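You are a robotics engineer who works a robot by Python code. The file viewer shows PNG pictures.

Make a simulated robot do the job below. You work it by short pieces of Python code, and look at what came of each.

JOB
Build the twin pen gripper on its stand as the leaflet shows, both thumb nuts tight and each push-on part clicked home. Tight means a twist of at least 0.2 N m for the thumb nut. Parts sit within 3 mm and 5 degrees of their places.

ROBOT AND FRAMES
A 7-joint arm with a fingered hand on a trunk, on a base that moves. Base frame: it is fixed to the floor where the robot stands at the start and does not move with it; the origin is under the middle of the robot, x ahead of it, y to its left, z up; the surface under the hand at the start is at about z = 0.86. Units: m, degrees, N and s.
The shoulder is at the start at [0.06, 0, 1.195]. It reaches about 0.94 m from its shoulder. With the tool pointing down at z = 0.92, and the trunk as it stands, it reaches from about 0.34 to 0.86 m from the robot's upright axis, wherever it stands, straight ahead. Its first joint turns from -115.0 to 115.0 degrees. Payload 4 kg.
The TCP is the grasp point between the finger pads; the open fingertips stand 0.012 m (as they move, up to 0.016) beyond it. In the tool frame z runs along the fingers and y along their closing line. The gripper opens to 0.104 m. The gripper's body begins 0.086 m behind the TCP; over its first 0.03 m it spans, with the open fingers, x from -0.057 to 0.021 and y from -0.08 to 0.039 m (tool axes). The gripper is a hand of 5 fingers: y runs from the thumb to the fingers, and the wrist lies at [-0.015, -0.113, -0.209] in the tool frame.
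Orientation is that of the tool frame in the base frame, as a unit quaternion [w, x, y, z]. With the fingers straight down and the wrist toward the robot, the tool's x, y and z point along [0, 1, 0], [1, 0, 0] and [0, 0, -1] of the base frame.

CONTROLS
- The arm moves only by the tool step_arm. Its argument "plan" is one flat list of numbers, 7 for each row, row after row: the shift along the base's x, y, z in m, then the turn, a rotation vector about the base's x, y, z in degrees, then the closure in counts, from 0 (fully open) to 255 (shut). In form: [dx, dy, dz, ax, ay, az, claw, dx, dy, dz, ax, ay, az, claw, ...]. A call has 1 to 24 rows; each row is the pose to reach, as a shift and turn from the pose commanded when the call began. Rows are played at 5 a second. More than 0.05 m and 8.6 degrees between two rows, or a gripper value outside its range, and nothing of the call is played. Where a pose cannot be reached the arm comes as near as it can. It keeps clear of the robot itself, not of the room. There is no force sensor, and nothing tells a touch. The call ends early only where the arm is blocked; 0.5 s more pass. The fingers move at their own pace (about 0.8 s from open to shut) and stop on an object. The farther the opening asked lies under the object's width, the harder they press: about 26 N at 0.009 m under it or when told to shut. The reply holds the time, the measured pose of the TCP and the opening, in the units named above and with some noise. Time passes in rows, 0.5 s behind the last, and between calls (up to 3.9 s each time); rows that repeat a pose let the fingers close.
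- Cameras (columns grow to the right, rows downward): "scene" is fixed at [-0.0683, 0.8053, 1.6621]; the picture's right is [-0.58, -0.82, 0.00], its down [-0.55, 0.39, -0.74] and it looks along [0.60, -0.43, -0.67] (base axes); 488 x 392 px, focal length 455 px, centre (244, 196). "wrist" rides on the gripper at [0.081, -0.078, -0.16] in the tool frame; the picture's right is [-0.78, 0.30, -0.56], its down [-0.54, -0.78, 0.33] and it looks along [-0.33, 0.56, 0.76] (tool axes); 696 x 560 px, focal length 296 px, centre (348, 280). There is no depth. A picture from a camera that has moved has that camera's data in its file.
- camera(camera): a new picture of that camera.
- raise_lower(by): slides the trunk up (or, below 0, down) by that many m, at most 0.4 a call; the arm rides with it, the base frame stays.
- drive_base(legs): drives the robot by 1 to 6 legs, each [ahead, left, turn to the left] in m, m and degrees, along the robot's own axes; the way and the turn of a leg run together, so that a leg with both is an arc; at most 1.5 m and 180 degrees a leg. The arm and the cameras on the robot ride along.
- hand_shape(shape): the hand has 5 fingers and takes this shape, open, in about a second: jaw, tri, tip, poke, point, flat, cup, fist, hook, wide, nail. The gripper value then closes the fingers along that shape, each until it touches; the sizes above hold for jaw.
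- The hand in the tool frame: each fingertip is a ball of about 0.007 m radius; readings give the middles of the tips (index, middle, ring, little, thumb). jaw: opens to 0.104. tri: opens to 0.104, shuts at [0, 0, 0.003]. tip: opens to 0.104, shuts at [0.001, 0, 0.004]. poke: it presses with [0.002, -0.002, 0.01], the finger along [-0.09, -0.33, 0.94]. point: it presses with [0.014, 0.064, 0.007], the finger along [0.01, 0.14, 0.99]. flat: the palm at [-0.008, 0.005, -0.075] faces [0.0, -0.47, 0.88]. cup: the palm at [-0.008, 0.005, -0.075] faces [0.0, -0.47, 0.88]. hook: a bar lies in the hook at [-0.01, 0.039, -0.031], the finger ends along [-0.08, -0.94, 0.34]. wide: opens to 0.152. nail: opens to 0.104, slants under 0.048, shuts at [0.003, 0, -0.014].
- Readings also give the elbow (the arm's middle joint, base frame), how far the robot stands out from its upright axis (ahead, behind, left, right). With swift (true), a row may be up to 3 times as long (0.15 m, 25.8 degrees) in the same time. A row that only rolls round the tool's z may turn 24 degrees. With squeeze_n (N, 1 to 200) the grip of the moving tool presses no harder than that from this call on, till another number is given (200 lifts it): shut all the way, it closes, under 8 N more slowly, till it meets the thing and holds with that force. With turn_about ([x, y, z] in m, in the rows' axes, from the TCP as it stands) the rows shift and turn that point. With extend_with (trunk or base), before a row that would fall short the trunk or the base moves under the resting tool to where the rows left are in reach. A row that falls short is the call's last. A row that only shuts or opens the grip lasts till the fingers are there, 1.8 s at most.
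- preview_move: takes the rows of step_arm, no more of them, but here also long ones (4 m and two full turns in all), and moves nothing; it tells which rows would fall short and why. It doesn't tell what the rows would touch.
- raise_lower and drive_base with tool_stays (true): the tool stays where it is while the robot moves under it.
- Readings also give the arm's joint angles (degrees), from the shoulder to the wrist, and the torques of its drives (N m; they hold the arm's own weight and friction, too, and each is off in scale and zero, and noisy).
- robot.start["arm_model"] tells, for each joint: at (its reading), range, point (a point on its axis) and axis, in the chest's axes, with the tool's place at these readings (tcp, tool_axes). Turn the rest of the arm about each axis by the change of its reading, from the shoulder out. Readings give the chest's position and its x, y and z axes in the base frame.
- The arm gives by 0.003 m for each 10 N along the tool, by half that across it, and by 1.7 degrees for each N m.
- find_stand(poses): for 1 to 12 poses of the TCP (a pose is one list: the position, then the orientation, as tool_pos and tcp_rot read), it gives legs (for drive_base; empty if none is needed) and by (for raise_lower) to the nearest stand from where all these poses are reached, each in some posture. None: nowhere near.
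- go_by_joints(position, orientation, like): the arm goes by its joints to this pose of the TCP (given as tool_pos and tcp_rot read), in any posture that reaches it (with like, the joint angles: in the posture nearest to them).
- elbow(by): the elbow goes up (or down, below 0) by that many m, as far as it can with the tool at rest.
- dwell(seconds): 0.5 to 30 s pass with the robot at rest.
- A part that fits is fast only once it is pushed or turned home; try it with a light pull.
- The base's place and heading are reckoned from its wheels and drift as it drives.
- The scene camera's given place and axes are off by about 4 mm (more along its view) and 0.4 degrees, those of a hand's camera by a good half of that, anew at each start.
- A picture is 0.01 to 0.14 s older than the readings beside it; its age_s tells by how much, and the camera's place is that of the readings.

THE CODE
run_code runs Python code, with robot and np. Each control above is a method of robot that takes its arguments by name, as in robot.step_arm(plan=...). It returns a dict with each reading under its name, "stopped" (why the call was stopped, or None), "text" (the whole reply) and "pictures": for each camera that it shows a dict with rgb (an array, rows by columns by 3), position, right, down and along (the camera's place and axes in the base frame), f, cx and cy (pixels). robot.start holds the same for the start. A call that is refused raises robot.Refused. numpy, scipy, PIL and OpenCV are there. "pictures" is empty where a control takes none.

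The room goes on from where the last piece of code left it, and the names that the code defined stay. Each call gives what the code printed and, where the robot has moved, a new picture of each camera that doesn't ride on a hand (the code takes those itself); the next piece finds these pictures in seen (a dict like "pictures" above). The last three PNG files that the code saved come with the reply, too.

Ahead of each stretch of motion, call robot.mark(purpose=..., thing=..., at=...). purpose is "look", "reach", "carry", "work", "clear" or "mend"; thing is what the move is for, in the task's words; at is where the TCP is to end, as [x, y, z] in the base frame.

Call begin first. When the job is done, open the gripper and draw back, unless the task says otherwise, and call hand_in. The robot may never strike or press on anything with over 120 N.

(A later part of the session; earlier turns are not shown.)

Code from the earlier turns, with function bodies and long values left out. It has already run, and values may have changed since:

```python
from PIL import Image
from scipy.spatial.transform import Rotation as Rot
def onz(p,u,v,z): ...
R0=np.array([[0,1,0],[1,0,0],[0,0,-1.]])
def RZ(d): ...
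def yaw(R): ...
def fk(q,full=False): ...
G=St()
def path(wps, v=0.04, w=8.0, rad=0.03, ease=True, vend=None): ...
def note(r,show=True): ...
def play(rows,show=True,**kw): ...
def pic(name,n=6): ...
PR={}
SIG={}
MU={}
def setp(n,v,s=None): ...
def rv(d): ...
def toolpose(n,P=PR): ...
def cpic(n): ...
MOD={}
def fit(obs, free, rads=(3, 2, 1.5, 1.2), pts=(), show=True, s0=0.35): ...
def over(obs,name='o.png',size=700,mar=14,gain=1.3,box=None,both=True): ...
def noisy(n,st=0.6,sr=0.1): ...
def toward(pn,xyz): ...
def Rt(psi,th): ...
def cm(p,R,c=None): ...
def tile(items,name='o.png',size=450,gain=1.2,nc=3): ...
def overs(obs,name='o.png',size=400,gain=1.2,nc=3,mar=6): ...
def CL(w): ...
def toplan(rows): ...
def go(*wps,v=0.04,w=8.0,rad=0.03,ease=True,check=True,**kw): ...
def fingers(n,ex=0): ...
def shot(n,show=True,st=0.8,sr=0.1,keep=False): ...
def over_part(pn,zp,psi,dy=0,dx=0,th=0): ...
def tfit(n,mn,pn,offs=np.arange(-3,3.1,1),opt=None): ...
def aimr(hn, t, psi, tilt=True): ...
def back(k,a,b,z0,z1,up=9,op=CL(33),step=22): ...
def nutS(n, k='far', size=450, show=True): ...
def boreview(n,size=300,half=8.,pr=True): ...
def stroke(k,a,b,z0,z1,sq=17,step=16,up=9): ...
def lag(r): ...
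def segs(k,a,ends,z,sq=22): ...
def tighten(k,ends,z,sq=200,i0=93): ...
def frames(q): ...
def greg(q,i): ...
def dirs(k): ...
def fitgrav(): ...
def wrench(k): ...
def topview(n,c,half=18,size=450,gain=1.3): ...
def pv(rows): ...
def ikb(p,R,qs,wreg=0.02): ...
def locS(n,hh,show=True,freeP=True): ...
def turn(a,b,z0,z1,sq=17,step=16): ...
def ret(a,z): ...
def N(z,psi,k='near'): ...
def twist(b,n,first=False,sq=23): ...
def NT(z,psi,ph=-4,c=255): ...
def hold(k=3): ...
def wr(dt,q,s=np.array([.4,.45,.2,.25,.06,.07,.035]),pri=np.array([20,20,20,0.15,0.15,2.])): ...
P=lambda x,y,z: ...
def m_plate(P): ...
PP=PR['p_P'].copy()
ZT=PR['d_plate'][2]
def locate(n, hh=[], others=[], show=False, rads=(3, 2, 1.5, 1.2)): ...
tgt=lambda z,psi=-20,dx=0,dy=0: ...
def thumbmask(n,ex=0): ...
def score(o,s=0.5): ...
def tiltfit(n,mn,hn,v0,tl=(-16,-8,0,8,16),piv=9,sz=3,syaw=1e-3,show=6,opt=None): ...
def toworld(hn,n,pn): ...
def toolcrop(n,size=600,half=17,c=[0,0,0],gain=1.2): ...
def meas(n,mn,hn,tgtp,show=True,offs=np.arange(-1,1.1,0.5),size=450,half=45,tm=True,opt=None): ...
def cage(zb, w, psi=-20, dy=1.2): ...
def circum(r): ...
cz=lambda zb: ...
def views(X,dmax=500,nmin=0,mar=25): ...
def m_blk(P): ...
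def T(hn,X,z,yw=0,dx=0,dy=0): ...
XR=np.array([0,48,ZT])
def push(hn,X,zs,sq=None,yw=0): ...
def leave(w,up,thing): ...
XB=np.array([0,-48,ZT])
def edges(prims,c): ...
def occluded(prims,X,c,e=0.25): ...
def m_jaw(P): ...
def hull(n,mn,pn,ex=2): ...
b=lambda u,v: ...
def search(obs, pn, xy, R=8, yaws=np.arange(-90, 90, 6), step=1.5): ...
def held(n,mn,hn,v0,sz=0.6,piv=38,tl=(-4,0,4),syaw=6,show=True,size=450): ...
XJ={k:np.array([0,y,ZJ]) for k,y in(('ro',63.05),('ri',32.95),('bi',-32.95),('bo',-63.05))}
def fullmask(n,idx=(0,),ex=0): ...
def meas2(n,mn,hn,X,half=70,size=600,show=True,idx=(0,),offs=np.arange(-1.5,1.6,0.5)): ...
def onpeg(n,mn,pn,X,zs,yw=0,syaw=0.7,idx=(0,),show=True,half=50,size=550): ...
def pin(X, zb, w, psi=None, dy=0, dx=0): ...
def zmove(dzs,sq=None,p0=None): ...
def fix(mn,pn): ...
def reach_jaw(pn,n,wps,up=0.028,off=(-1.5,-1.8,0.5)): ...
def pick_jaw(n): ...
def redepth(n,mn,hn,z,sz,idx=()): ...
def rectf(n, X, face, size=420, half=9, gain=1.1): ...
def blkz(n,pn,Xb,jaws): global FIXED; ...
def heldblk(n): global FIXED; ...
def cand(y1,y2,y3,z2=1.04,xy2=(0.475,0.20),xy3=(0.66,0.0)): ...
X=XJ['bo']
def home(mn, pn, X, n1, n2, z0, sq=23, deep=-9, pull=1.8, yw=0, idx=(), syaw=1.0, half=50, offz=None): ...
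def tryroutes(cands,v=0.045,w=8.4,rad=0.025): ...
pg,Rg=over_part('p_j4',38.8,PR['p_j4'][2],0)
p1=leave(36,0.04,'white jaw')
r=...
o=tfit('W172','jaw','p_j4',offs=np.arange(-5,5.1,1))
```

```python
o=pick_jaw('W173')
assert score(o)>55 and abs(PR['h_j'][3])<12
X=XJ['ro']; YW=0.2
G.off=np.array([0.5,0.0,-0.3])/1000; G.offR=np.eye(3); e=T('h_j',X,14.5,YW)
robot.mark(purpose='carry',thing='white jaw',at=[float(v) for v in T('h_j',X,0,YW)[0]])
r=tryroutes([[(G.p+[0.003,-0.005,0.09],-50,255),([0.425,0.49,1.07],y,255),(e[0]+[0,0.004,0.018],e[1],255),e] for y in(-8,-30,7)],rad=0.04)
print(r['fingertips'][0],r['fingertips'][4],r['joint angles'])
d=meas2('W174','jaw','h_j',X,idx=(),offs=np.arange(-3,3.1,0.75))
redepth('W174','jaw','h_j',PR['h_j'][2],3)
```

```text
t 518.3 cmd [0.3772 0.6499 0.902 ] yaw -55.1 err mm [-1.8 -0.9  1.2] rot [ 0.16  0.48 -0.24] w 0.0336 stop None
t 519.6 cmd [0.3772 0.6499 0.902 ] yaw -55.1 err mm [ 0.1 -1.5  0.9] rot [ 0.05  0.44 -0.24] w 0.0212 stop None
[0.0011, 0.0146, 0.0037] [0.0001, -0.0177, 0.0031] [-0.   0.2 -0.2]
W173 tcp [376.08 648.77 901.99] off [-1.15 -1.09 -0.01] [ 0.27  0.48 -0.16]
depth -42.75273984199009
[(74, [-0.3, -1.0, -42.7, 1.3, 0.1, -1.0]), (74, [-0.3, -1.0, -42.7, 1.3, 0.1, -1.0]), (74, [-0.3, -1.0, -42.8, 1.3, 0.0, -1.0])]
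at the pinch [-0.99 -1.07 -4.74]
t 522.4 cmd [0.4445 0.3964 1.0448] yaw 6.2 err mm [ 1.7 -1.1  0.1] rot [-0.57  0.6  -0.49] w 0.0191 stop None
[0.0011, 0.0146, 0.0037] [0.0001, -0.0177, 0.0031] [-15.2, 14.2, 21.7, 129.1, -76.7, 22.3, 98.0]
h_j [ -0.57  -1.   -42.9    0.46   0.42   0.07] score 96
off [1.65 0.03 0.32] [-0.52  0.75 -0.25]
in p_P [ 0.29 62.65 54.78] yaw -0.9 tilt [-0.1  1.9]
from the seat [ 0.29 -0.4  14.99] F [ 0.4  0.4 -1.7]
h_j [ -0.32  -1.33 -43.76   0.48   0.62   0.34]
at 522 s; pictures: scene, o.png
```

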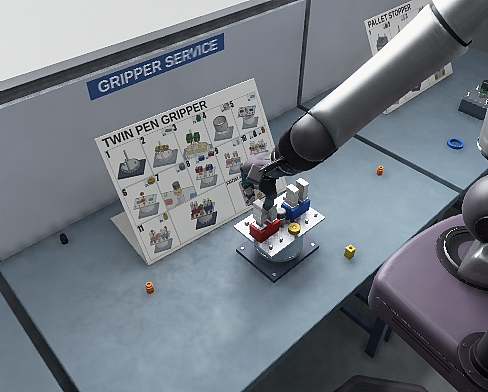

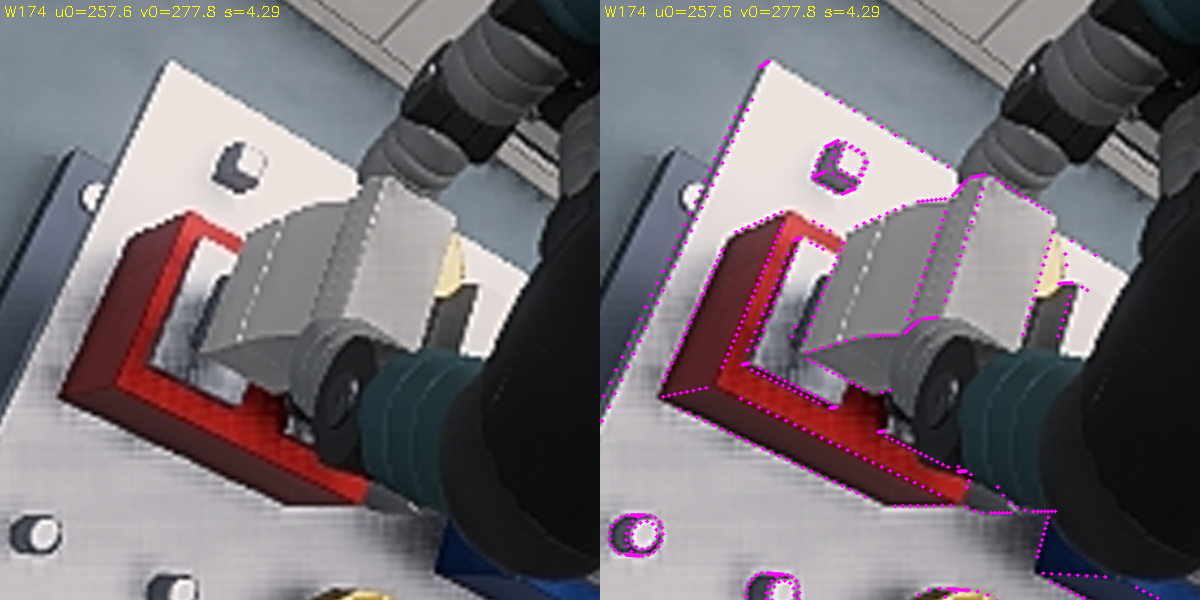

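```python
redepth('W174','jaw','h_j',-42.9,0.3)
robot.mark(purpose='work',thing='white jaw',at=[float(v) for v in T('h_j',X,0,YW)[0]])
r=play([T('h_j',X,z,YW) for z in(13,11,9,7,5)]); print(r['fingertips'][0],r['fingertips'][4],r['joint angles'])
d=meas2('W175','jaw','h_j',X,idx=(),show=False)
if d[2]<6.3 and abs(d[:2]).max()<1.0:
    robot.mark(purpose='work',thing='white jaw',at=[float(v) for v in T('h_j',X,0,YW)[0]])
    print(home('jaw','p_ro',X,'W176','W177',d[2],pull=2.7,yw=-0.5)); o=blkz('W177','p_R',XR,['ri','ro'])
```

```text
h_j [ -0.58  -1.01 -42.94   0.43   0.44   0.13]
t 524.7 cmd [0.4427 0.3965 1.0349] yaw 7.3 err mm [ 0.8 -1.6 -0. ] rot [-0.55  0.41 -0.48] w 0.0191 stop None
[0.0011, 0.0146, 0.0037] [0.0008, -0.0177, 0.0035] [-17.5, 15.3, 19.9, 131.3, -90.8, 22.1, 112.0]
h_j [  0.23  -1.47 -42.94  -1.44  -0.96  -0.9 ] score 86
off [ 1.05 -0.19  0.57] [-0.51  0.54 -0.41]
in p_P [ 0.34 62.44 45.05] yaw -1.8 tilt [-1.4 -1.2]
from the seat [ 0.34 -0.61  5.26] F [-1.3 -0.  -0.8]
t 526.1 cmd [0.4427 0.3965 1.0207] yaw 7.3 err mm [ 1.3 -1.6  8.3] rot [-0.28  0.02 -0.39] w 0.0172 stop None
[0.0002, 0.0153, 0.0028] [0.0019, -0.0163, 0.0015] F [ -1.1   1.3 -20.7]
W176 on peg [-0.21 -0.22 -0.11] yaw,tilt [-1.8 -0.8  0.2] score 84 | tcp over the seat 40.14 off [1.  0.  6.8]
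pull to -0.09
t 527.1 cmd [0.4427 0.3965 1.0296] yaw 7.3 err mm [-0.6 -1.2 -0.4] rot [-0.46  0.34 -0.64] w 0.0169 stop None
[0.0002, 0.0153, 0.0028] [0.0019, -0.0163, 0.0015] F [-4.3  0.  -0.7]
W177 on peg [-0.05 -0.21  0.01] yaw,tilt [-1.6 -0.4 -0.4] score 86 | tcp over the seat 42.17 off [ 0.5 -0.1 -0.1]
True
W177 p_R [-0.2  -0.22 -0.4 ] [-0.1  0.2  0.4] 117 e [ 0.6 -0.1 -0.5] off [ 0.5 -0.2 -0.2]
at 527 s; pictures: scene, o.png
```

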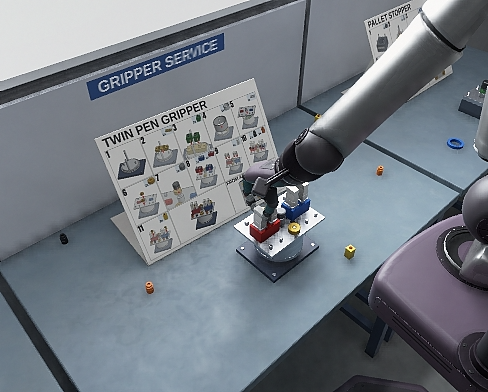

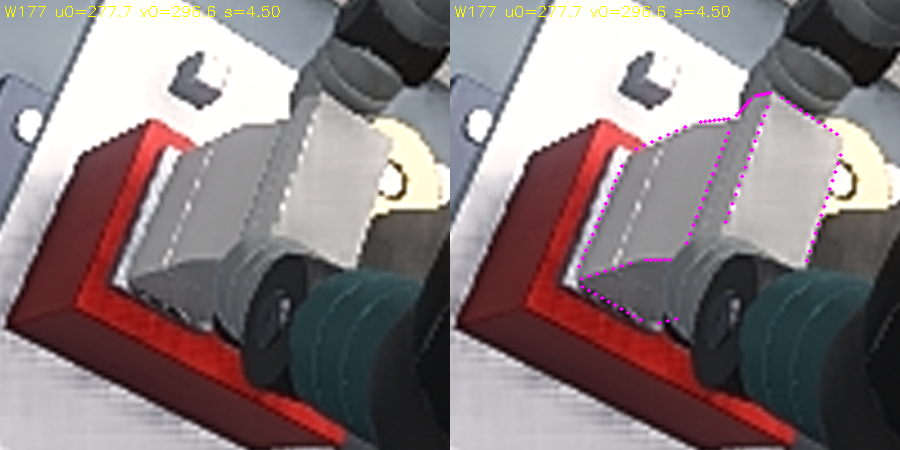

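```python
fix('jaw','p_ro')
FT={'oL':[518.5,627],'oR':[510,-65],'bL':[759,728],'bR':[647,22]}; it=[]
for k,w_ in FT.items():
    v=views([*w_,872],620,mar=20); print(k,v[:12]); it+=[(n,[*w_,872],24) for n,_ in v[:5]]
tile(it,size=300,nc=5,name='a.png',gain=1.5)
```

```text
oL [('W4', 184), ('W5', 184), ('W3', 225), ('W72', 233), ('W173', 235), ('W71', 239), ('W42', 244), ('W172', 251), ('W37', 252), ('W41', 252), ('W132', 252), ('W133', 252)]
oR [('W154', 189), ('W153', 202), ('W144', 250), ('W142', 268), ('W78', 273), ('W77', 294), ('W105', 356), ('W52', 362), ('W107', 374), ('W106', 378), ('W139', 386), ('W140', 388)]
bL [('W11', 266), ('W8', 286), ('W4', 295), ('W5', 295), ('W9', 296), ('W7', 329), ('W3', 337), ('W10', 367), ('W12', 371), ('W129', 393), ('W174', 410), ('W176', 413)]
bR [('W29', 154), ('W28', 177), ('W36', 190), ('W35', 219), ('W57', 277), ('W61', 278), ('W58', 290), ('W59', 290), ('W62', 290), ('W63', 290), ('W64', 290), ('W60', 291)]
at 527 s; pictures: a.png
```

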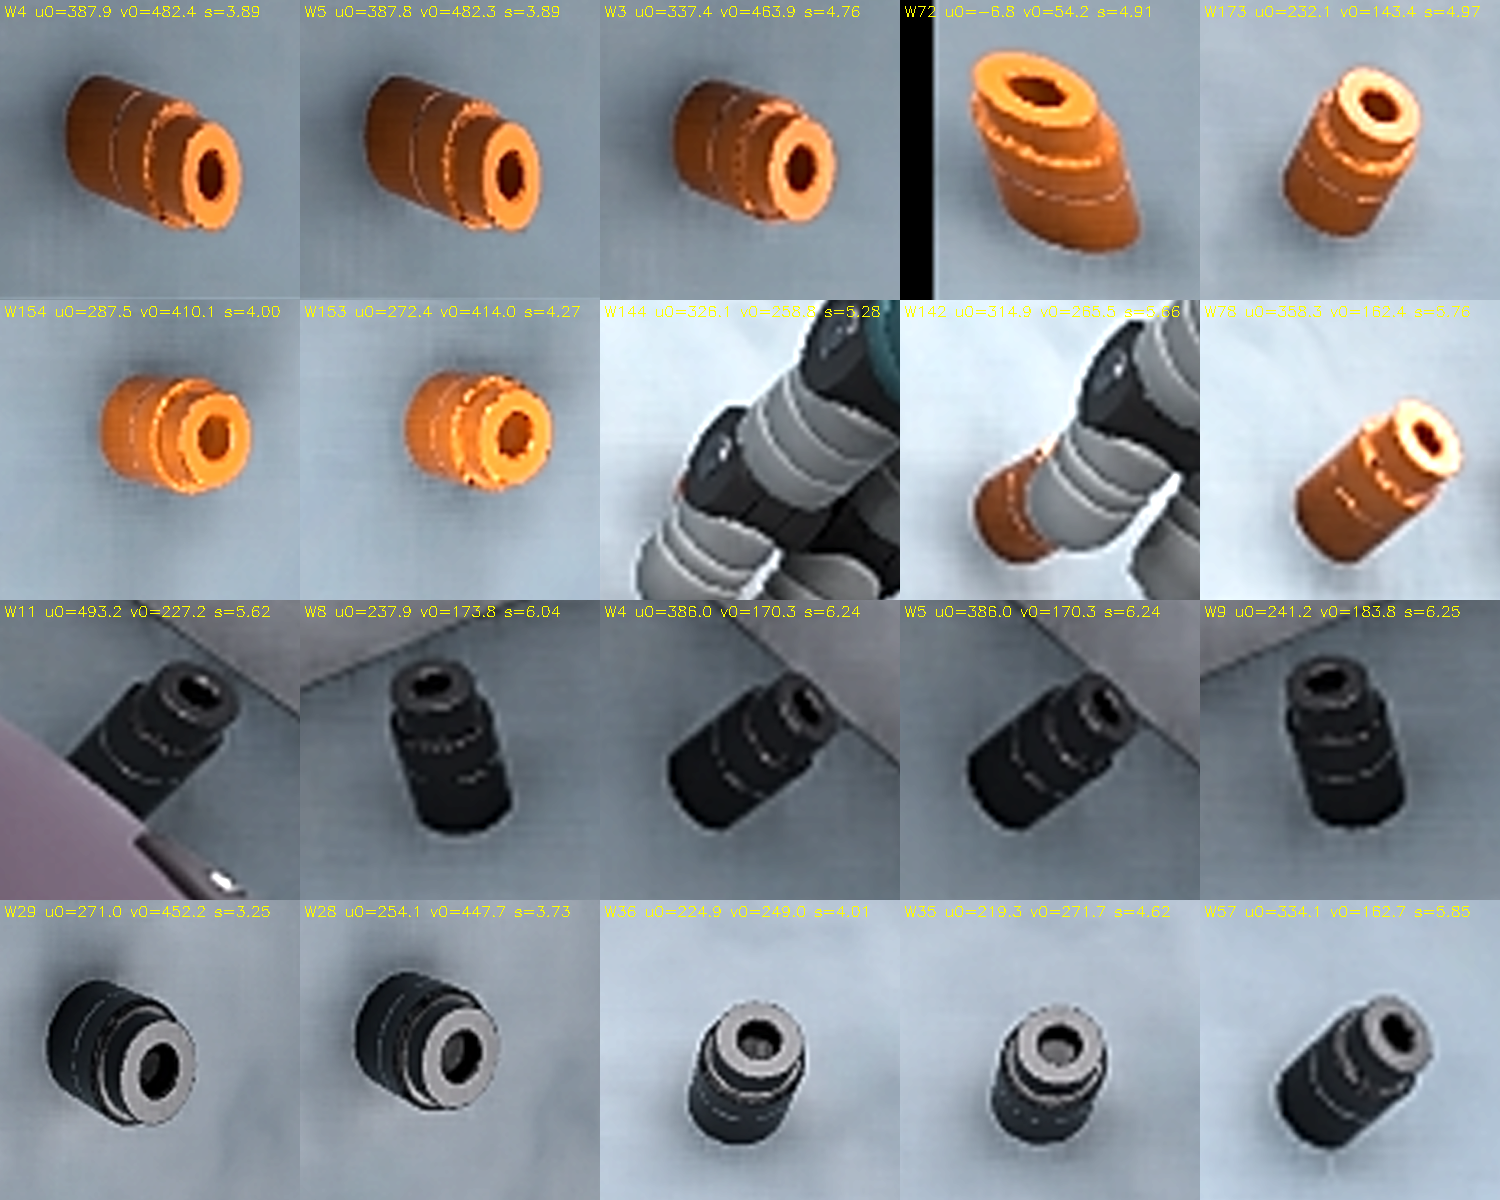

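```python
setp('d_fit',[8,19,6.3,25,3,11],[1,2,1,2,1,2]); MOD['fit']=lambda P:[('cyl',0,0,0,P['d_fit'][1],P['d_fit'][0]),('cyl',0,0,P['d_fit'][1],P['d_fit'][3],P['d_fit'][2],dict(skip='b')),('circ',0,0,P['d_fit'][3],P['d_fit'][4],dict(n=.6))]
VF={'oL':('W173','W172','W71','W132'),'oR':('W154','W153','W78','W77'),'bL':('W129','W128','W174'),'bR':('W29','W28','W36','W57')}; oa=[]
for k,vs in VF.items():
    for n in vs:
        if 'e_'+n not in PR: noisy(n,0.8,0.1)
    oa+=search([(n,'fit','p_'+k) for n in vs],'p_'+k,FT[k],R=7,yaws=[0],step=0.7)
fit(oa,['d_fit']+['p_'+k for k in VF],rads=(2,1.5,1.2),show=False)
fit(oa,['d_fit']+['p_'+k for k in VF]+['e_'+o[0] for o in oa if o[0] not in('W132','W174')],rads=(1.5,1.2,1),show=False); print(PR['d_fit'].round(2),[PR['p_'+k].round(1) for k in VF]); overs(oa,size=240,nc=5,gain=1.3)
```

```text
p_oL [518.34 625.88   0.  ] +- [0.05 0.06 0.  ]
[('W173', 'fit', 100, 0.32), ('W172', 'fit', 103, 0.74), ('W71', 'fit', 120, 0.3), ('W132', 'fit', 127, 0.38)]
p_oR [507.61 -70.43   0.  ] +- [0.07 0.06 0.  ]
[('W154', 'fit', 110, 0.45), ('W153', 'fit', 123, 0.56), ('W78', 'fit', 110, 0.56), ('W77', 'fit', 68, 0.54)]
p_bL [760.67 728.26   0.  ] +- [0.28 0.16 0.  ]
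[('W129', 'fit', 127, 0.44), ('W128', 'fit', 102, 0.72), ('W174', 'fit', 123, 0.42)]
p_bR [643.11  21.33   0.  ] +- [0.06 0.04 0.  ]
[('W29', 'fit', 60, 0.7), ('W28', 'fit', 125, 0.45), ('W36', 'fit', 130, 0.35), ('W57', 'fit', 128, 0.57)]
[ 7.87 17.01  6.39 23.6   3.07 11.  ] [array([519.1, 626.6,   0. ]), array([507.7, -71.1,   0. ]), array([760.5, 728.1,   0. ]), array([644.,  21.,   0.])]
at 527 s; pictures: o.png
```

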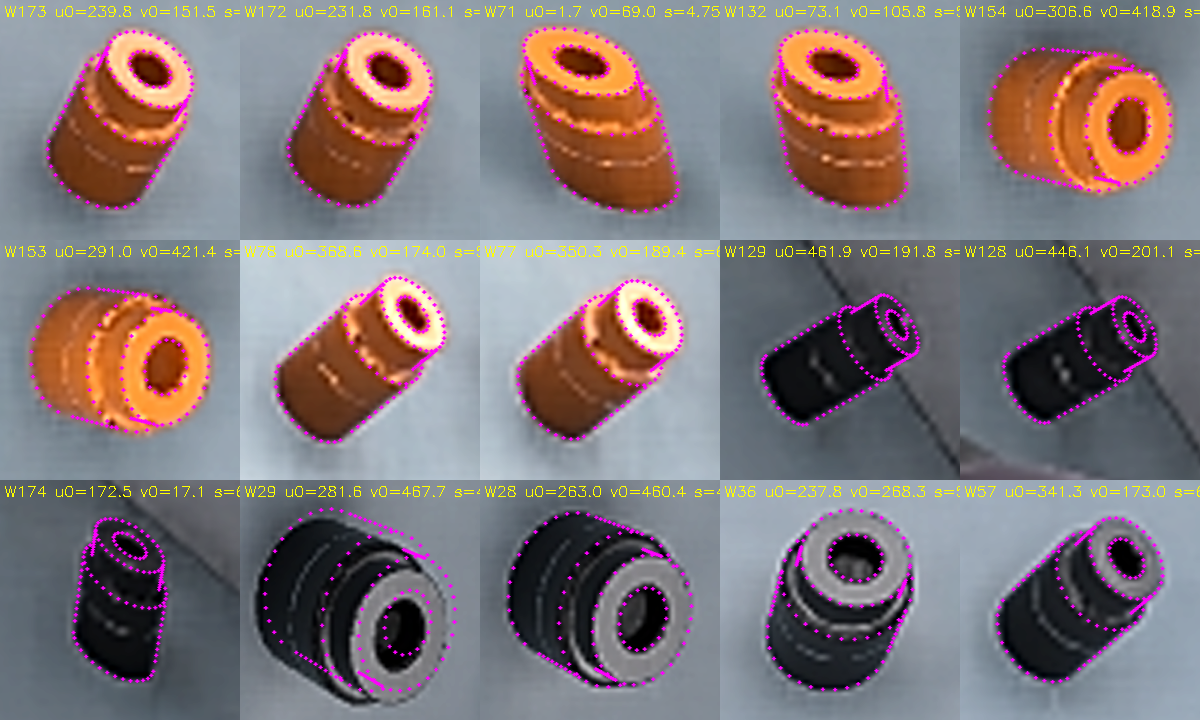

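```python
cp=cpic('W128'); print([(onz(cp,u/1.5,v/1.5,0.8597)*1000).round(0) for u,v in((620,197),(680,285),(735,370))])
TH=12
G.off=np.array([-1.5,-0.3,0.3])/1000; G.offR=np.eye(3)
pg,Rg=over_part('p_oL',14.6,-45,0,0,TH); print(pg,Rg[:,2])
p1=leave(36,0.025,'white jaw')
robot.mark(purpose='reach',thing='orange fitting',at=[float(v) for v in pg])
r=tryroutes([[(p1,y1,CL(36)),([0.47,0.54,1.04],Rt(y2,6),CL(30)),cm(pg+[-0.003,0,0.06],Rg,CL(29)),cm(pg+[0,0,0.025],Rg,CL(29))] for y1,y2 in((5,-22),(0,-40),(7,0))])
print(r['joint angles'],r['fingertips'][0],r['fingertips'][4])
shot('W178'); o=tfit('W178','fit','p_oL',offs=np.arange(-5,5.1,1)); over([o],size=400)
Image.fromarray(G.pics['W178']['rgb']).resize((1044,840),Image.BICUBIC).save('b.png')
```

```text
[array([787., 877., 860.]), array([803., 771., 860.]), array([814., 667., 860.])]
[0.5196 0.6271 0.8777] [-0.147  -0.147  -0.9781]
t 531.3 cmd [0.5211 0.6274 0.9024] yaw -45.0 err mm [0.4 1.1 1.3] rot [ 0.04  0.42 -0.36] w 0.0289 stop None
[-47.6, 75.8, 20.6, 46.1, -53.4, 86.3, 114.4] [0.0006, 0.0219, 0.0045] [0.0004, -0.0216, 0.0029]
W178 tcp [520.28 629.48 903.2 ] off [-0.87  2.06  0.79] [ 0.12  0.57 -0.4 ]
p_t [518.36 627.53   0.  ] +- [0.08 0.11 0.  ]
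[('W178', 'fit', 127, 0.17)]
at 531 s; pictures: scene, o.png, b.png
```

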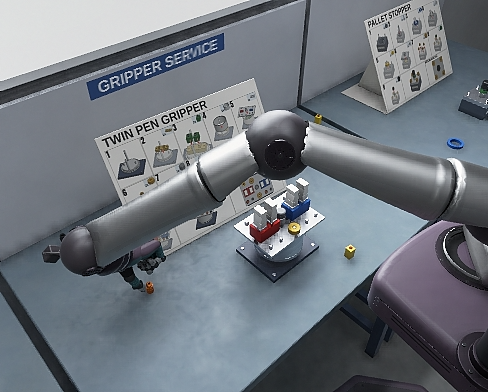

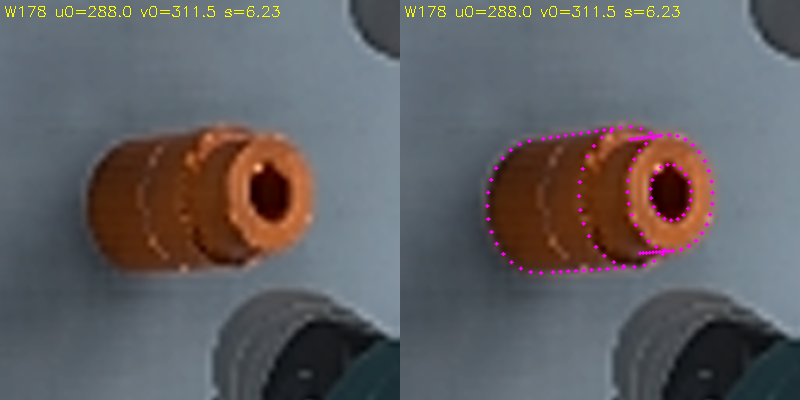

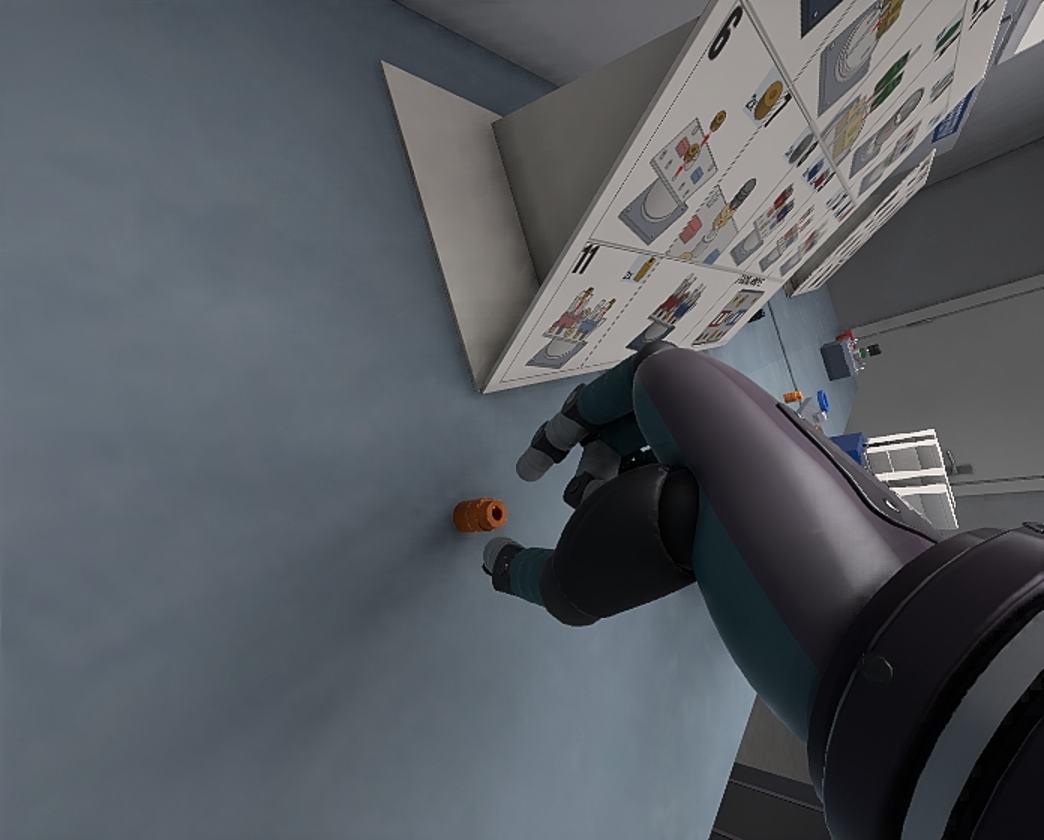

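```python
def hand0(th):  # the part's tilt in the hand when the hand leans by th
    A=Rt(0,th)@R0.T; v=np.degrees(Rot.from_matrix(A.T).as_rotvec()); return v[0],v[1]
def pick_fit(n,psi,th,sq=9,zp=14.6):
    pg,Rg=over_part('p_t',zp,psi,0,0,th)
    r=go(cm(pg,Rg,CL(25)),v=0.012,w=6); shot(n+'a',show=False); o=tfit(n+'a','fit','p_t',offs=np.arange(-2,2.1,1))
    t,R=toolpose(n+'a'); c=R.T@(toward('p_t',[0,0,zp])-t); print('band centre in the tool frame',c.round(2),r['fingertips'][0],r['fingertips'][4])
    return c
c=pick_fit('W179',-45,0)
```

```text
t 532.7 cmd [0.5192 0.6255 0.877 ] yaw -44.6 err mm [-1.  -1.   0.5] rot [ 0.26  0.71 -0.36] w 0.0217 stop None
p_t [518.57 625.49   0.  ] +- [0.08 0.11 0.  ]
[('W179a', 'fit', 126, 0.3)]
band centre in the tool frame [1.27 0.09 1.82] [-0.0009, 0.0196, 0.0052] [0.0002, -0.021, 0.0028]
at 533 s; pictures: scene
```

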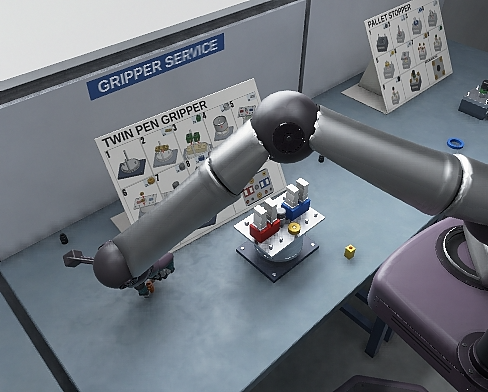

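```python
p1=G.p+G.R@np.array([0.0008,0.0005,-0.0004])
r=play([(p1,G.R,G.claw),(p1,G.R,255)],squeeze_n=9); print(r['fingertips'][0],r['fingertips'][4],wrench(-1)[0][:3].round(1))
shot('W179'); z=PR['tab'][0]-(G.p+G.off)[2]*1000; print(z)
o=held('W179','fit','h_f',[0,0,z,0],sz=0.5,piv=14.6,syaw=1e-3,show=False); a=PR['h_f'].copy()
robot.mark(purpose='carry',thing='orange fitting',at=[float(v) for v in P(-42,70,ZT+18)/1000])
r=play([(G.p+[0,0,0.004],G.R,255),(G.p+[0,0,0.008],G.R,255)]); print(r['fingertips'][0],r['fingertips'][4])
shot('W180',keep=True,show=False); o2=held('W180','fit','h_f',[0,0,a[2],0],sz=0.3,piv=14.6,syaw=1e-3,show=False)
Image.fromarray(np.hstack([toolcrop(n,500,20,c=[0,0,5]) for n in('W179','W180')])).save('b.png'); over([o2],size=400)
```

```text
t 534.6 cmd [0.5201 0.6257 0.8774] yaw -44.6 err mm [ 1.2 -1.   1.1] rot [ 0.26  0.71 -0.36] w 0.0105 stop None
[0.0014, 0.0104, 0.0038] [-0.0001, -0.014, 0.0023] [-0.2  0.3  0.2]
W179 tcp [520.1  624.63 877.89] off [-0.04 -1.06  0.48] [ 0.15  0.76 -0.23]
-18.505120495100186
[(61, [-1.3, -1.1, -18.5, 0.0, 0.4, 1.7]), (61, [-1.3, -1.1, -18.5, 0.0, 0.4, 1.7]), (61, [-1.3, -1.1, -18.5, 0.0, 0.4, 1.7])]
at the pinch [-0.89 -1.19 -3.9 ]
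t 535.4 cmd [0.5201 0.6257 0.8854] yaw -44.6 err mm [ 0.1 -1.9  0.3] rot [ 0.26  0.71 -0.36] w 0.0105 stop None
[0.0014, 0.0104, 0.0038] [-0.0001, -0.014, 0.0023]
[(64, [-1.1, -1.3, -18.5, 0.0, 0.1, 1.0]), (64, [-1.1, -1.3, -18.5, 0.0, 0.1, 1.0]), (64, [-1.1, -1.3, -18.5, 0.0, 0.1, 1.0])]
at the pinch [-0.82 -1.33 -3.86]
at 535 s; pictures: scene, t.png, b.png, o.png
```

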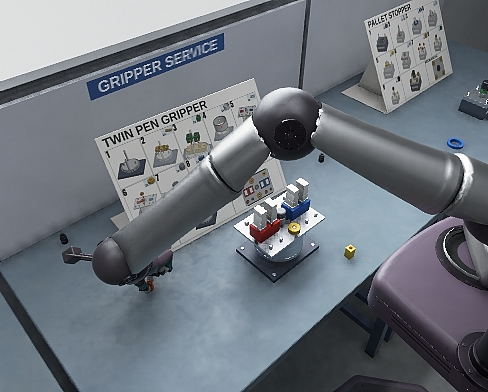

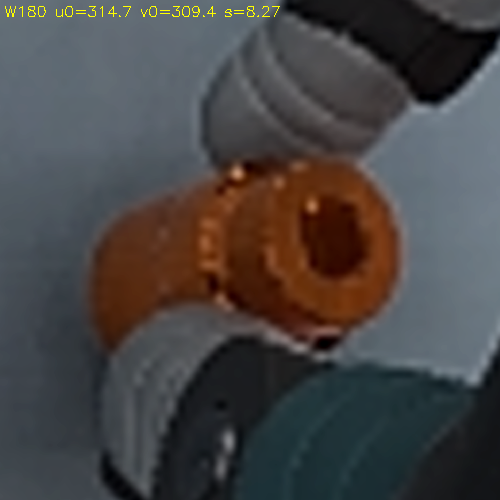

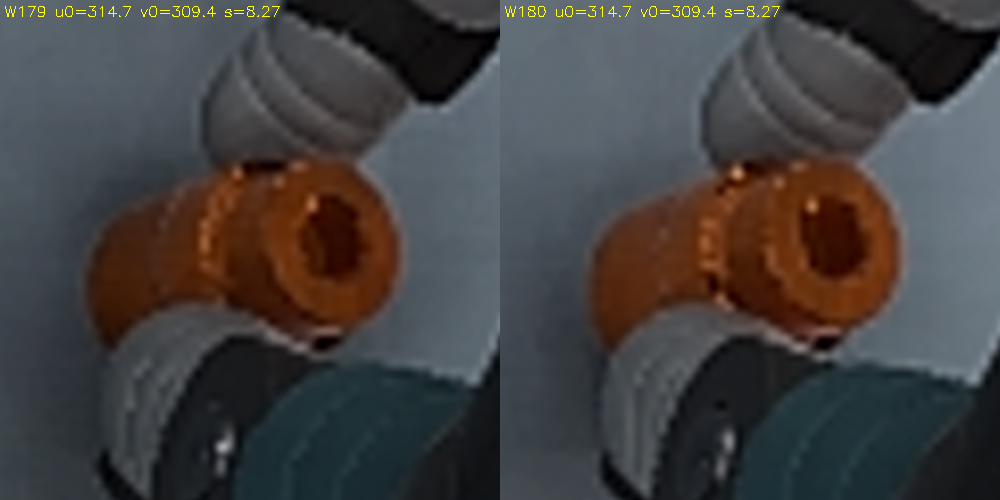

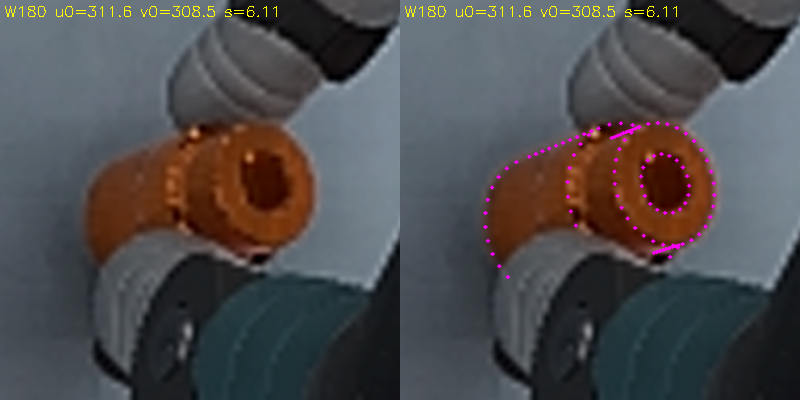

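```python
XF={k:np.array([-42.0,y,ZT]) for k,y in(('oL',69.96),('bL',39.97),('oR',-39.97),('bR',-69.96))}
redepth('W180','fit','h_f',-17.6,0.3); SIG['h_f'][:]=[2,2,0.3,1e-3,3,3]
def TF(X,z,psi,dx=0,dy=0): return cm(*aimr('h_f',P(X[0]+dx,X[1]+dy,X[2]+z),psi,True),255)
G.off=np.array([0.3,0.0,0.0])/1000; G.offR=np.eye(3); X=XF['oL']; PS=-82.7; e=TF(X,14.5,PS)
r=tryroutes([[(G.p+[-0.01,-0.01,0.08],-50,255),TF(X,45,y,-5,85),TF(X,32,PS,0,6),e] for y in(-74,-60,-83)],v=0.04,rad=0.04)
print(r['fingertips'][0],r['fingertips'][4],r['joint angles'])
d=meas2('W181','fit','h_f',X,idx=(),offs=np.arange(-3,3.1,0.75),half=70)
```

```text
h_f [ -1.49  -0.93 -17.59   0.    -0.22   0.92]
t 538.2 cmd [0.4022 0.3956 0.9862] yaw -82.7 err mm [ 0.8 -3.1  0.8] rot [ 0.19  0.41 -0.19] w 0.0105 stop None
[0.0014, 0.0104, 0.0038] [-0.0001, -0.014, 0.0023] [-35.0, 36.7, 16.3, 108.6, -38.6, 70.2, 157.9]
h_f [ -1.34  -0.98 -17.61   0.    -0.42   1.06] score 75
off [-0.61 -1.02  0.05] [ 0.24  0.3  -0.14]
in p_P [-43.16  68.99  21.13] yaw -90.1 tilt [0.4 0.5]
from the seat [-1.16 -0.97 14.54] F [ 0.3 -0.  -1.2]
at 538 s; pictures: scene, o.png
```

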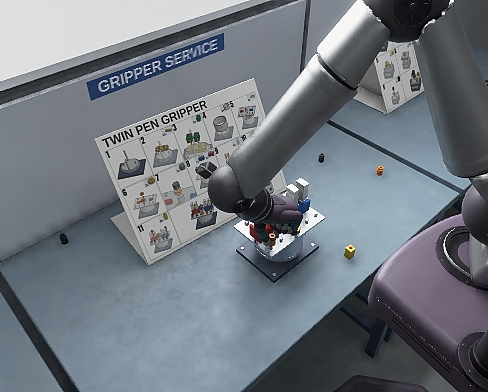

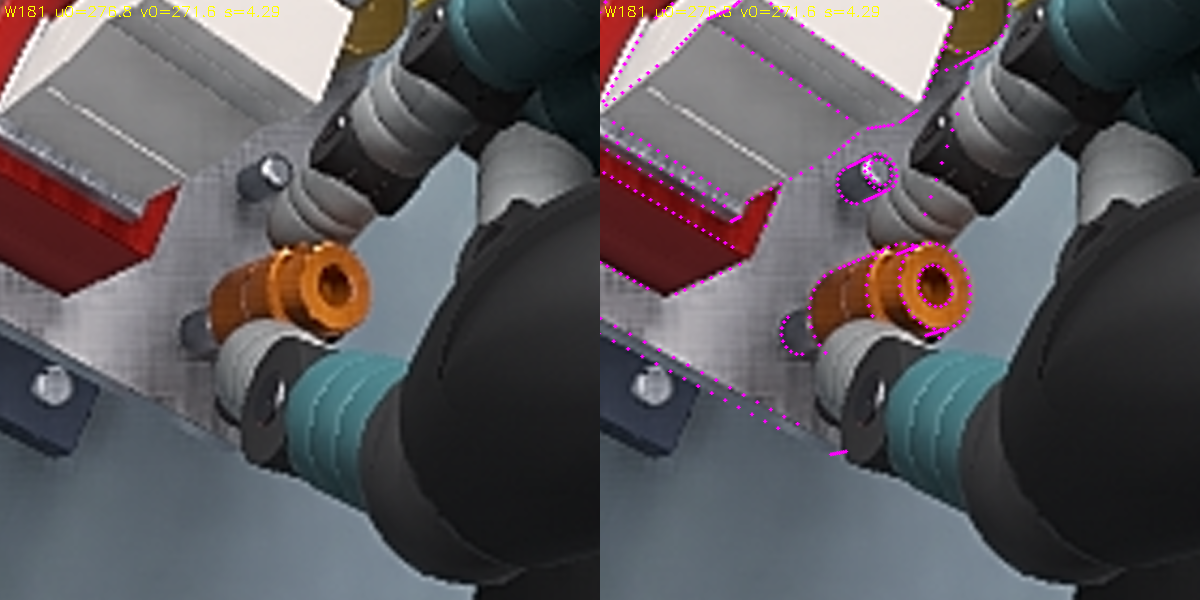

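```python
robot.mark(purpose='work',thing='orange fitting',at=[float(v) for v in TF(X,0,PS)[0]])
r=play([TF(X,z,PS) for z in(13,11.5,9.5,7.5,6)]); print(r['fingertips'][0],r['fingertips'][4],r['joint angles'])
d=meas2('W182','fit','h_f',X,idx=(),half=35,size=450)
```

```text
t 539.7 cmd [0.4031 0.3969 0.9777] yaw -82.6 err mm [ 1.4 -2.1  1.5] rot [ 0.11  0.44 -0.33] w 0.0108 stop None
[0.0014, 0.0104, 0.0038] [0.0013, -0.0145, 0.0033] [-35.1, 38.3, 16.7, 108.0, -39.7, 70.2, 159.4]
h_f [ -0.49  -1.81 -17.58   0.    -3.7   -0.54] score 70
off [-0.11 -0.47  0.31] [ 0.15  0.4  -0.24]
in p_P [-42.3   69.57  12.89] yaw -90.1 tilt [-1.7  3.4]
from the seat [-0.3  -0.39  6.31] F [-0.5  1.1 -2.6]
at 540 s; pictures: scene, o.png
```

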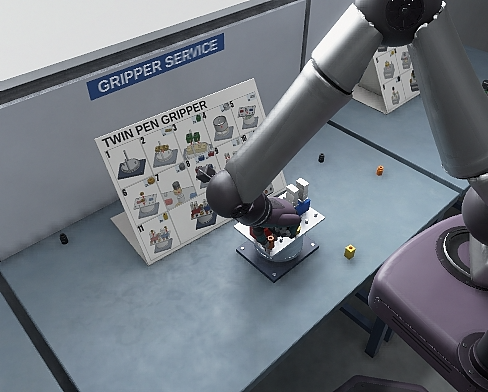

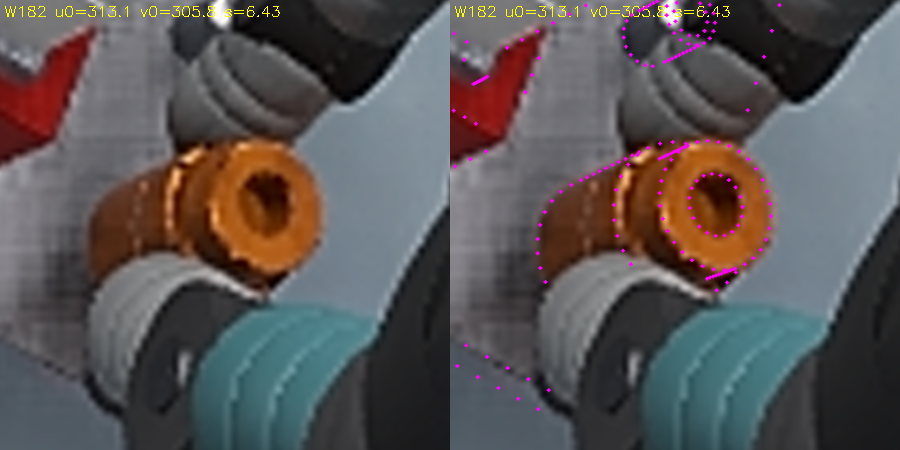

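```python
p0=G.p+RZ(PP[3])@[-0.0007,0.0,0]
r=play([(p0+[0,0,-0.0015],G.R,255),(p0+[0,0,-0.0035],G.R,255)],show=False); print(wrench(-1)[0][:3].round(1))
print(home('fit','p_FoL',X,'W183','W184',2.8,sq=17,deep=-6.5,pull=2.8,syaw=1e-3,half=35,offz=0.0002))
```

```text
[-0.   0.8 -0.7]
t 542.0 cmd [0.4024 0.3968 0.9649] yaw -82.6 err mm [ 0.4 -1.4  4.8] rot [ 0.24  0.33 -0.44] w 0.0105 stop None
[0.0024, 0.0113, 0.0038] [0.0017, -0.0127, 0.0022] F [-1.4  0.8 -9.8]
W183 on peg [ 0.23 -0.21 -0.88] yaw,tilt [0.  0.3 0.4] score 70 | tcp over the seat 13.51 off [-0.7 -0.6  2.7]
pull to -1.18
t 542.9 cmd [0.4024 0.3968 0.9702] yaw -82.6 err mm [ 1.7 -1.4 -0.5] rot [ 0.23  0.44 -0.33] w 0.009 stop None
[0.0008, 0.011, 0.0039] [0.0001, -0.0131, 0.0018] F [-3.1  0.3  0.3]
W184 on peg [ 0.17 -0.18 -0.86] yaw,tilt [0.  0.2 0.4] score 69 | tcp over the seat 14.61 off [ 0.6 -0.6 -1.5]
True
at 543 s; pictures: scene, o.png
```

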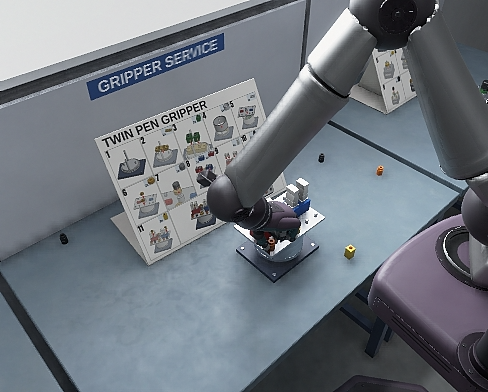

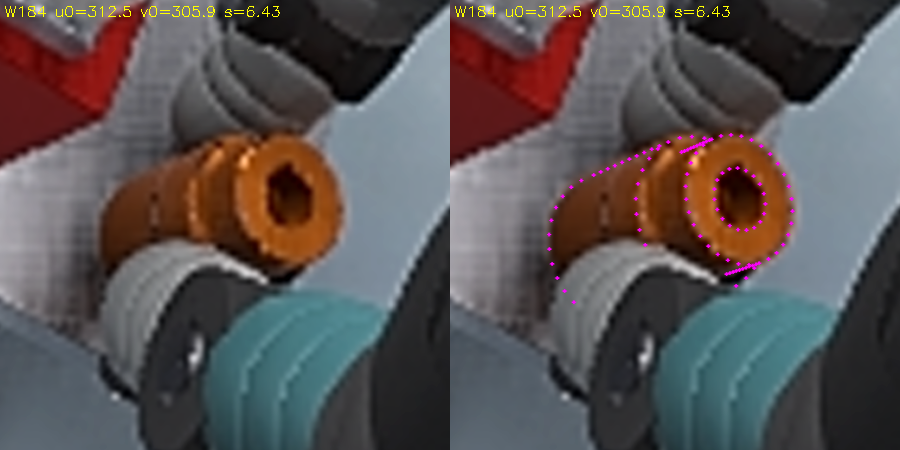

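```python
zmove((1.1,)); shot('W185',keep=True,show=False); onpeg('W185','fit','p_FoL',X,(-1,5),syaw=1e-3,idx=(),half=35,show=False)
```

```text
t 543.1 cmd [0.4024 0.3968 0.9713] yaw -82.6 err mm [ 1.6 -1.4 -1.4] rot [ 0.23  0.44 -0.33] w 0.0089 stop None
[0.0008, 0.011, 0.0039] [0.0001, -0.0131, 0.0018] F [-3.4  0.3  1.7]
W185 on peg [ 0.12 -0.16 -0.91] yaw,tilt [0.  0.2 0.2] score 68 | tcp over the seat 14.85 off [ 0.5 -0.6 -2.4]
at 543 s; pictures: scene
```

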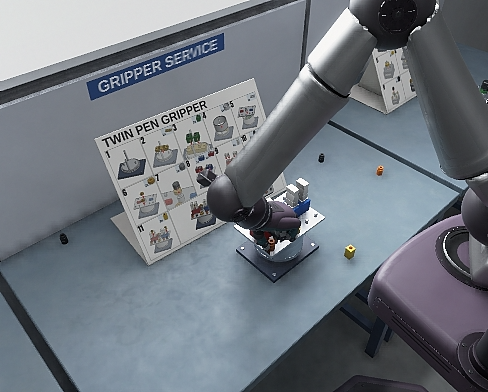

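```python
PR['p_FoL'][:3]=P(*XF['oL'])+[0,0,-0.3]; fix('fit','p_FoL')
pg,Rg=over_part('p_bL',14.6,-50,0,0,-12); print(pg,Rg[:,2])
qx=Rot.from_matrix(Rg).as_quat(); print(robot.find_stand(poses=[[*map(float,pg),float(qx[3]),*map(float,qx[:3])]])['text'])
for by in(0.42,0.46):
    chs=np.array([0.04-(by-0.2)*0.125,by,1.1945]); ch=chs; q,e=ikb(pg,Rg,np.array([-35,70,15,50,-50,60,100.])); pts=fk(q,True)[2]+chs; print(by,q.round(0),round(e,2),pts[3].round(2),pts[5].round(3))
p1=leave(26,0.03,'orange fitting')
r=go((p1,-82.6,CL(27)),(p1+[-0.012,0.05,0.025],Rt(-72,-4),CL(29)),v=0.03,rad=0.015); print(r['joint angles'],r['robot x, y, heading'])
```

```text
[0.76   0.7276 0.8777] [ 0.1593  0.1336 -0.9781]
legs: [[0.15, 0.225, 0.0]]
by: 0.0
0.42 [-30.  88.   9.  25. -53.  60. 108.] 0.01 [0.37 0.59 1.21] [0.642 0.777 1.079]
0.46 [-27.  83.   8.  35. -53.  54. 110.] 0.0 [0.38 0.61 1.24] [0.643 0.777 1.079]
t 545.7 cmd [0.3904 0.4468 1.0248] yaw -72.0 err mm [0.4 0.  0.7] rot [ 0.1   0.54 -0.27] w 0.0302 stop None
[-40.5, 32.3, 19.5, 107.4, -41.2, 72.8, 156.2] [0.0391, 0.1983, -0.3]
at 546 s; pictures: scene
```

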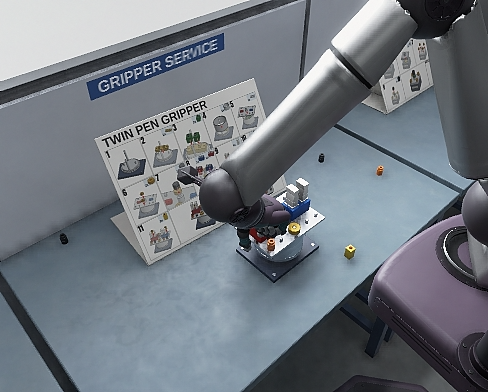

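```python
def drive(leg):
    b0=np.array(G.r['robot x, y, heading']); r=robot.drive_base(legs=[leg]); b1=np.array(r['robot x, y, heading'])
    Rz=RZ(b1[2]-b0[2]); G.p=Rz@(G.p-[*b0[:2],0])+[*b1[:2],0]; G.R=Rz@G.R; note(r); print(b0,b1,r['stopped']); return r
robot.mark(purpose='reach',thing='black fitting',at=[float(v) for v in pg])
r=drive([-0.033,0.27,0.0])
shot('W186',keep=True); Image.fromarray(G.pics['W186']['rgb']).resize((1044,840),Image.BICUBIC).save('b.png')
```

```text
t 548.1 cmd [0.3555 0.7193 1.0248] yaw -72.0 err mm [ 2.7 -3.  -0.5] rot [ 0.09  0.65 -0.38] w 0.0302 stop None
[ 0.0391  0.1983 -0.3   ] [ 0.0042  0.4708 -0.3   ] None
W186 tcp [ 357.48  715.84 1024.49] off [ 1.99 -3.42 -0.31] [ 0.25  0.62 -0.3 ]
at 548 s; pictures: scene, b.png
```

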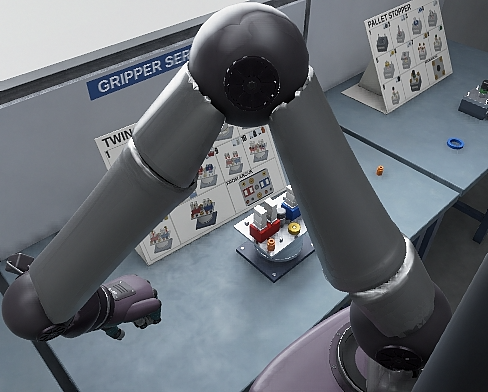

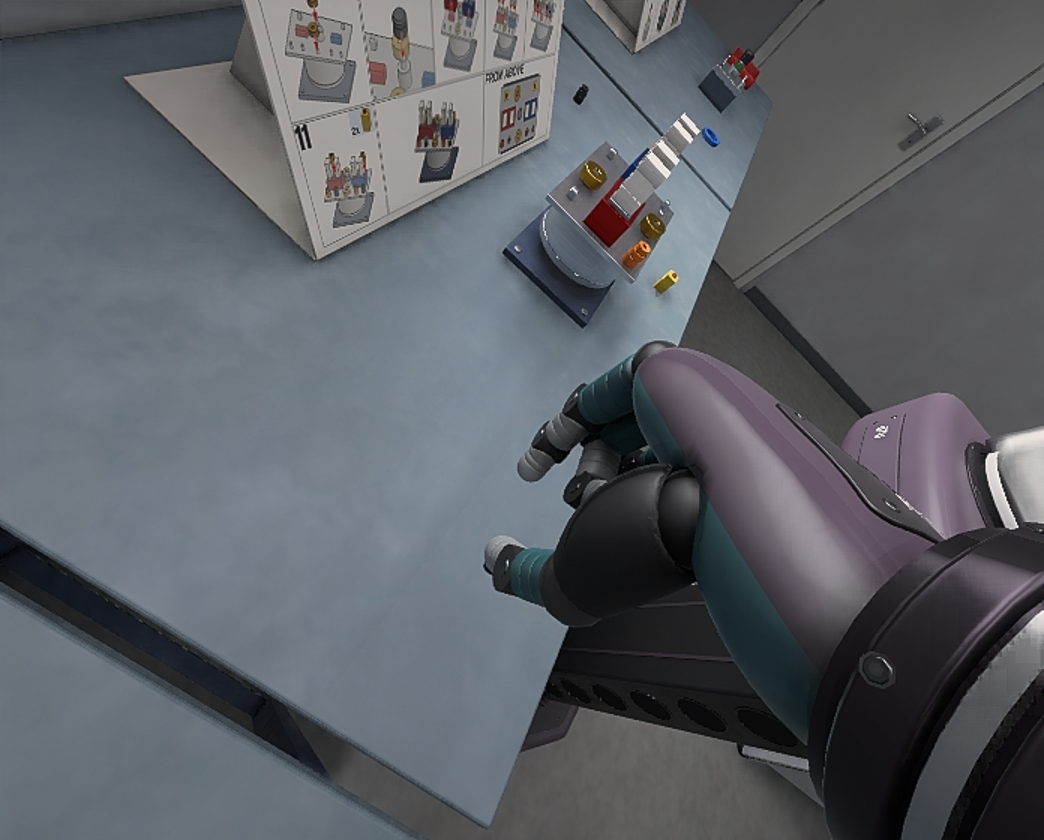

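```python
G.DR=np.eye(3); G.Dt=np.zeros(3)
_toplan0=toplan; _note0=note; _pic0=pic
def toplan(rows):
    pl=np.array(_toplan0(rows)).reshape(-1,7); pl[:,:3]=pl[:,:3]@G.DR; pl[:,3:6]=pl[:,3:6]@G.DR; return [float(x) for x in pl.ravel()]
def note(r,show=True):
    _note0(r,False); G.mp=G.DR@G.mp+G.Dt; G.mR=G.DR@G.mR
    if show: print('t',r['time_s'],'cmd',G.p,'yaw %.1f'%yaw(G.R),'err mm',((G.mp-G.p)*1000).round(1),'rot',np.degrees(Rot.from_matrix(G.mR@G.R.T).as_rotvec()).round(2),'w',r['width'],'stop',r['stopped'])
def pic(name,n=6):
    p=_pic0(name,n); p['position']=G.DR@p['position']+G.Dt
    for k in('right','down','along'): p[k]=G.DR@p[k]
    return p
def drift(n,R=9,show=True,extra=[]):
    # shift and turn of the reckoned frame, from the assembly in picture n
    fingers(n); best=None; hp=hull(n,'plate','p_P',3); ob=[(n,'plate','p_P',{'only':[0]}),(n,'base','p_stand'),(n,'blk','p_R',{'only':[0]}),(n,'nut','p_NN'),(n,'nut','p_NF')]
    for a in np.arange(-R,R+.1,1.5):
        for b in np.arange(-R,R+.1,1.5):
            setp('e_'+n,[a,b,0,0,0,0],[10,10,0.8,0.1,0.1,0.5]); s=sum(score(o,0.7) for o in ob)
            if best is None or s>best[0]: best=(s,a,b)
    setp('e_'+n,[best[1],best[2],0,0,0,0],[10,10,0.8,0.1,0.1,0.5]); MU['e_'+n][:]=0; hp=hull(n,'plate','p_P',3)
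    ob=locate(n,others=[(n,'base','p_stand',{'not':hp}),(n,'stand','p_stand',{'not':hp,'only':[0,1,2,3]})]+extra,show=True,rads=(2.5,2,1.5,1.2))
    if show: over(ob+[(n,'base','p_stand')],size=600,gain=1.1)
def applydrift(n):
    e=PR['e_'+n]; t=G.pics[n]['tp'][0]; Rz=RZ(e[5]); tt=t+np.r_[e[:2],0]/1000-Rz@t
    G.DR=Rz@G.DR; G.Dt=Rz@G.Dt+tt; G.p=Rz@G.p+tt; G.R=Rz@G.R; G.mp=Rz@G.mp+tt; G.mR=Rz@G.mR; print('drift now',(G.DR@G.p-G.p+G.Dt)*1000,np.degrees(np.arctan2(G.DR[1,0],G.DR[0,0])))
drift('W186')
```

```text
e_W186 [ 1.38 -0.39 -1.82 -0.08 -0.09 -0.14] +- [0.54 0.55 0.45 0.06 0.06 0.09]
[('W186', 'plate', 361, 0.35), ('W186', 'nut', 86, 0.46), ('W186', 'nut', 86, 0.36), ('W186', 'cap', 0, None), ('W186', 'blk', 134, 0.19), ('W186', 'blk', 29, 0.18), ('W186', 'jaw', 47, 0.44), ('W186', 'jaw', 95, 0.39), ('W186', 'jaw', 60, 0.15), ('W186', 'jaw', 125, 0.31), ('W186', 'fit', 126, 0.43), ('W186', 'base', 93, 0.28), ('W186', 'stand', 60, 0.32)]
at 548 s; pictures: o.png
```

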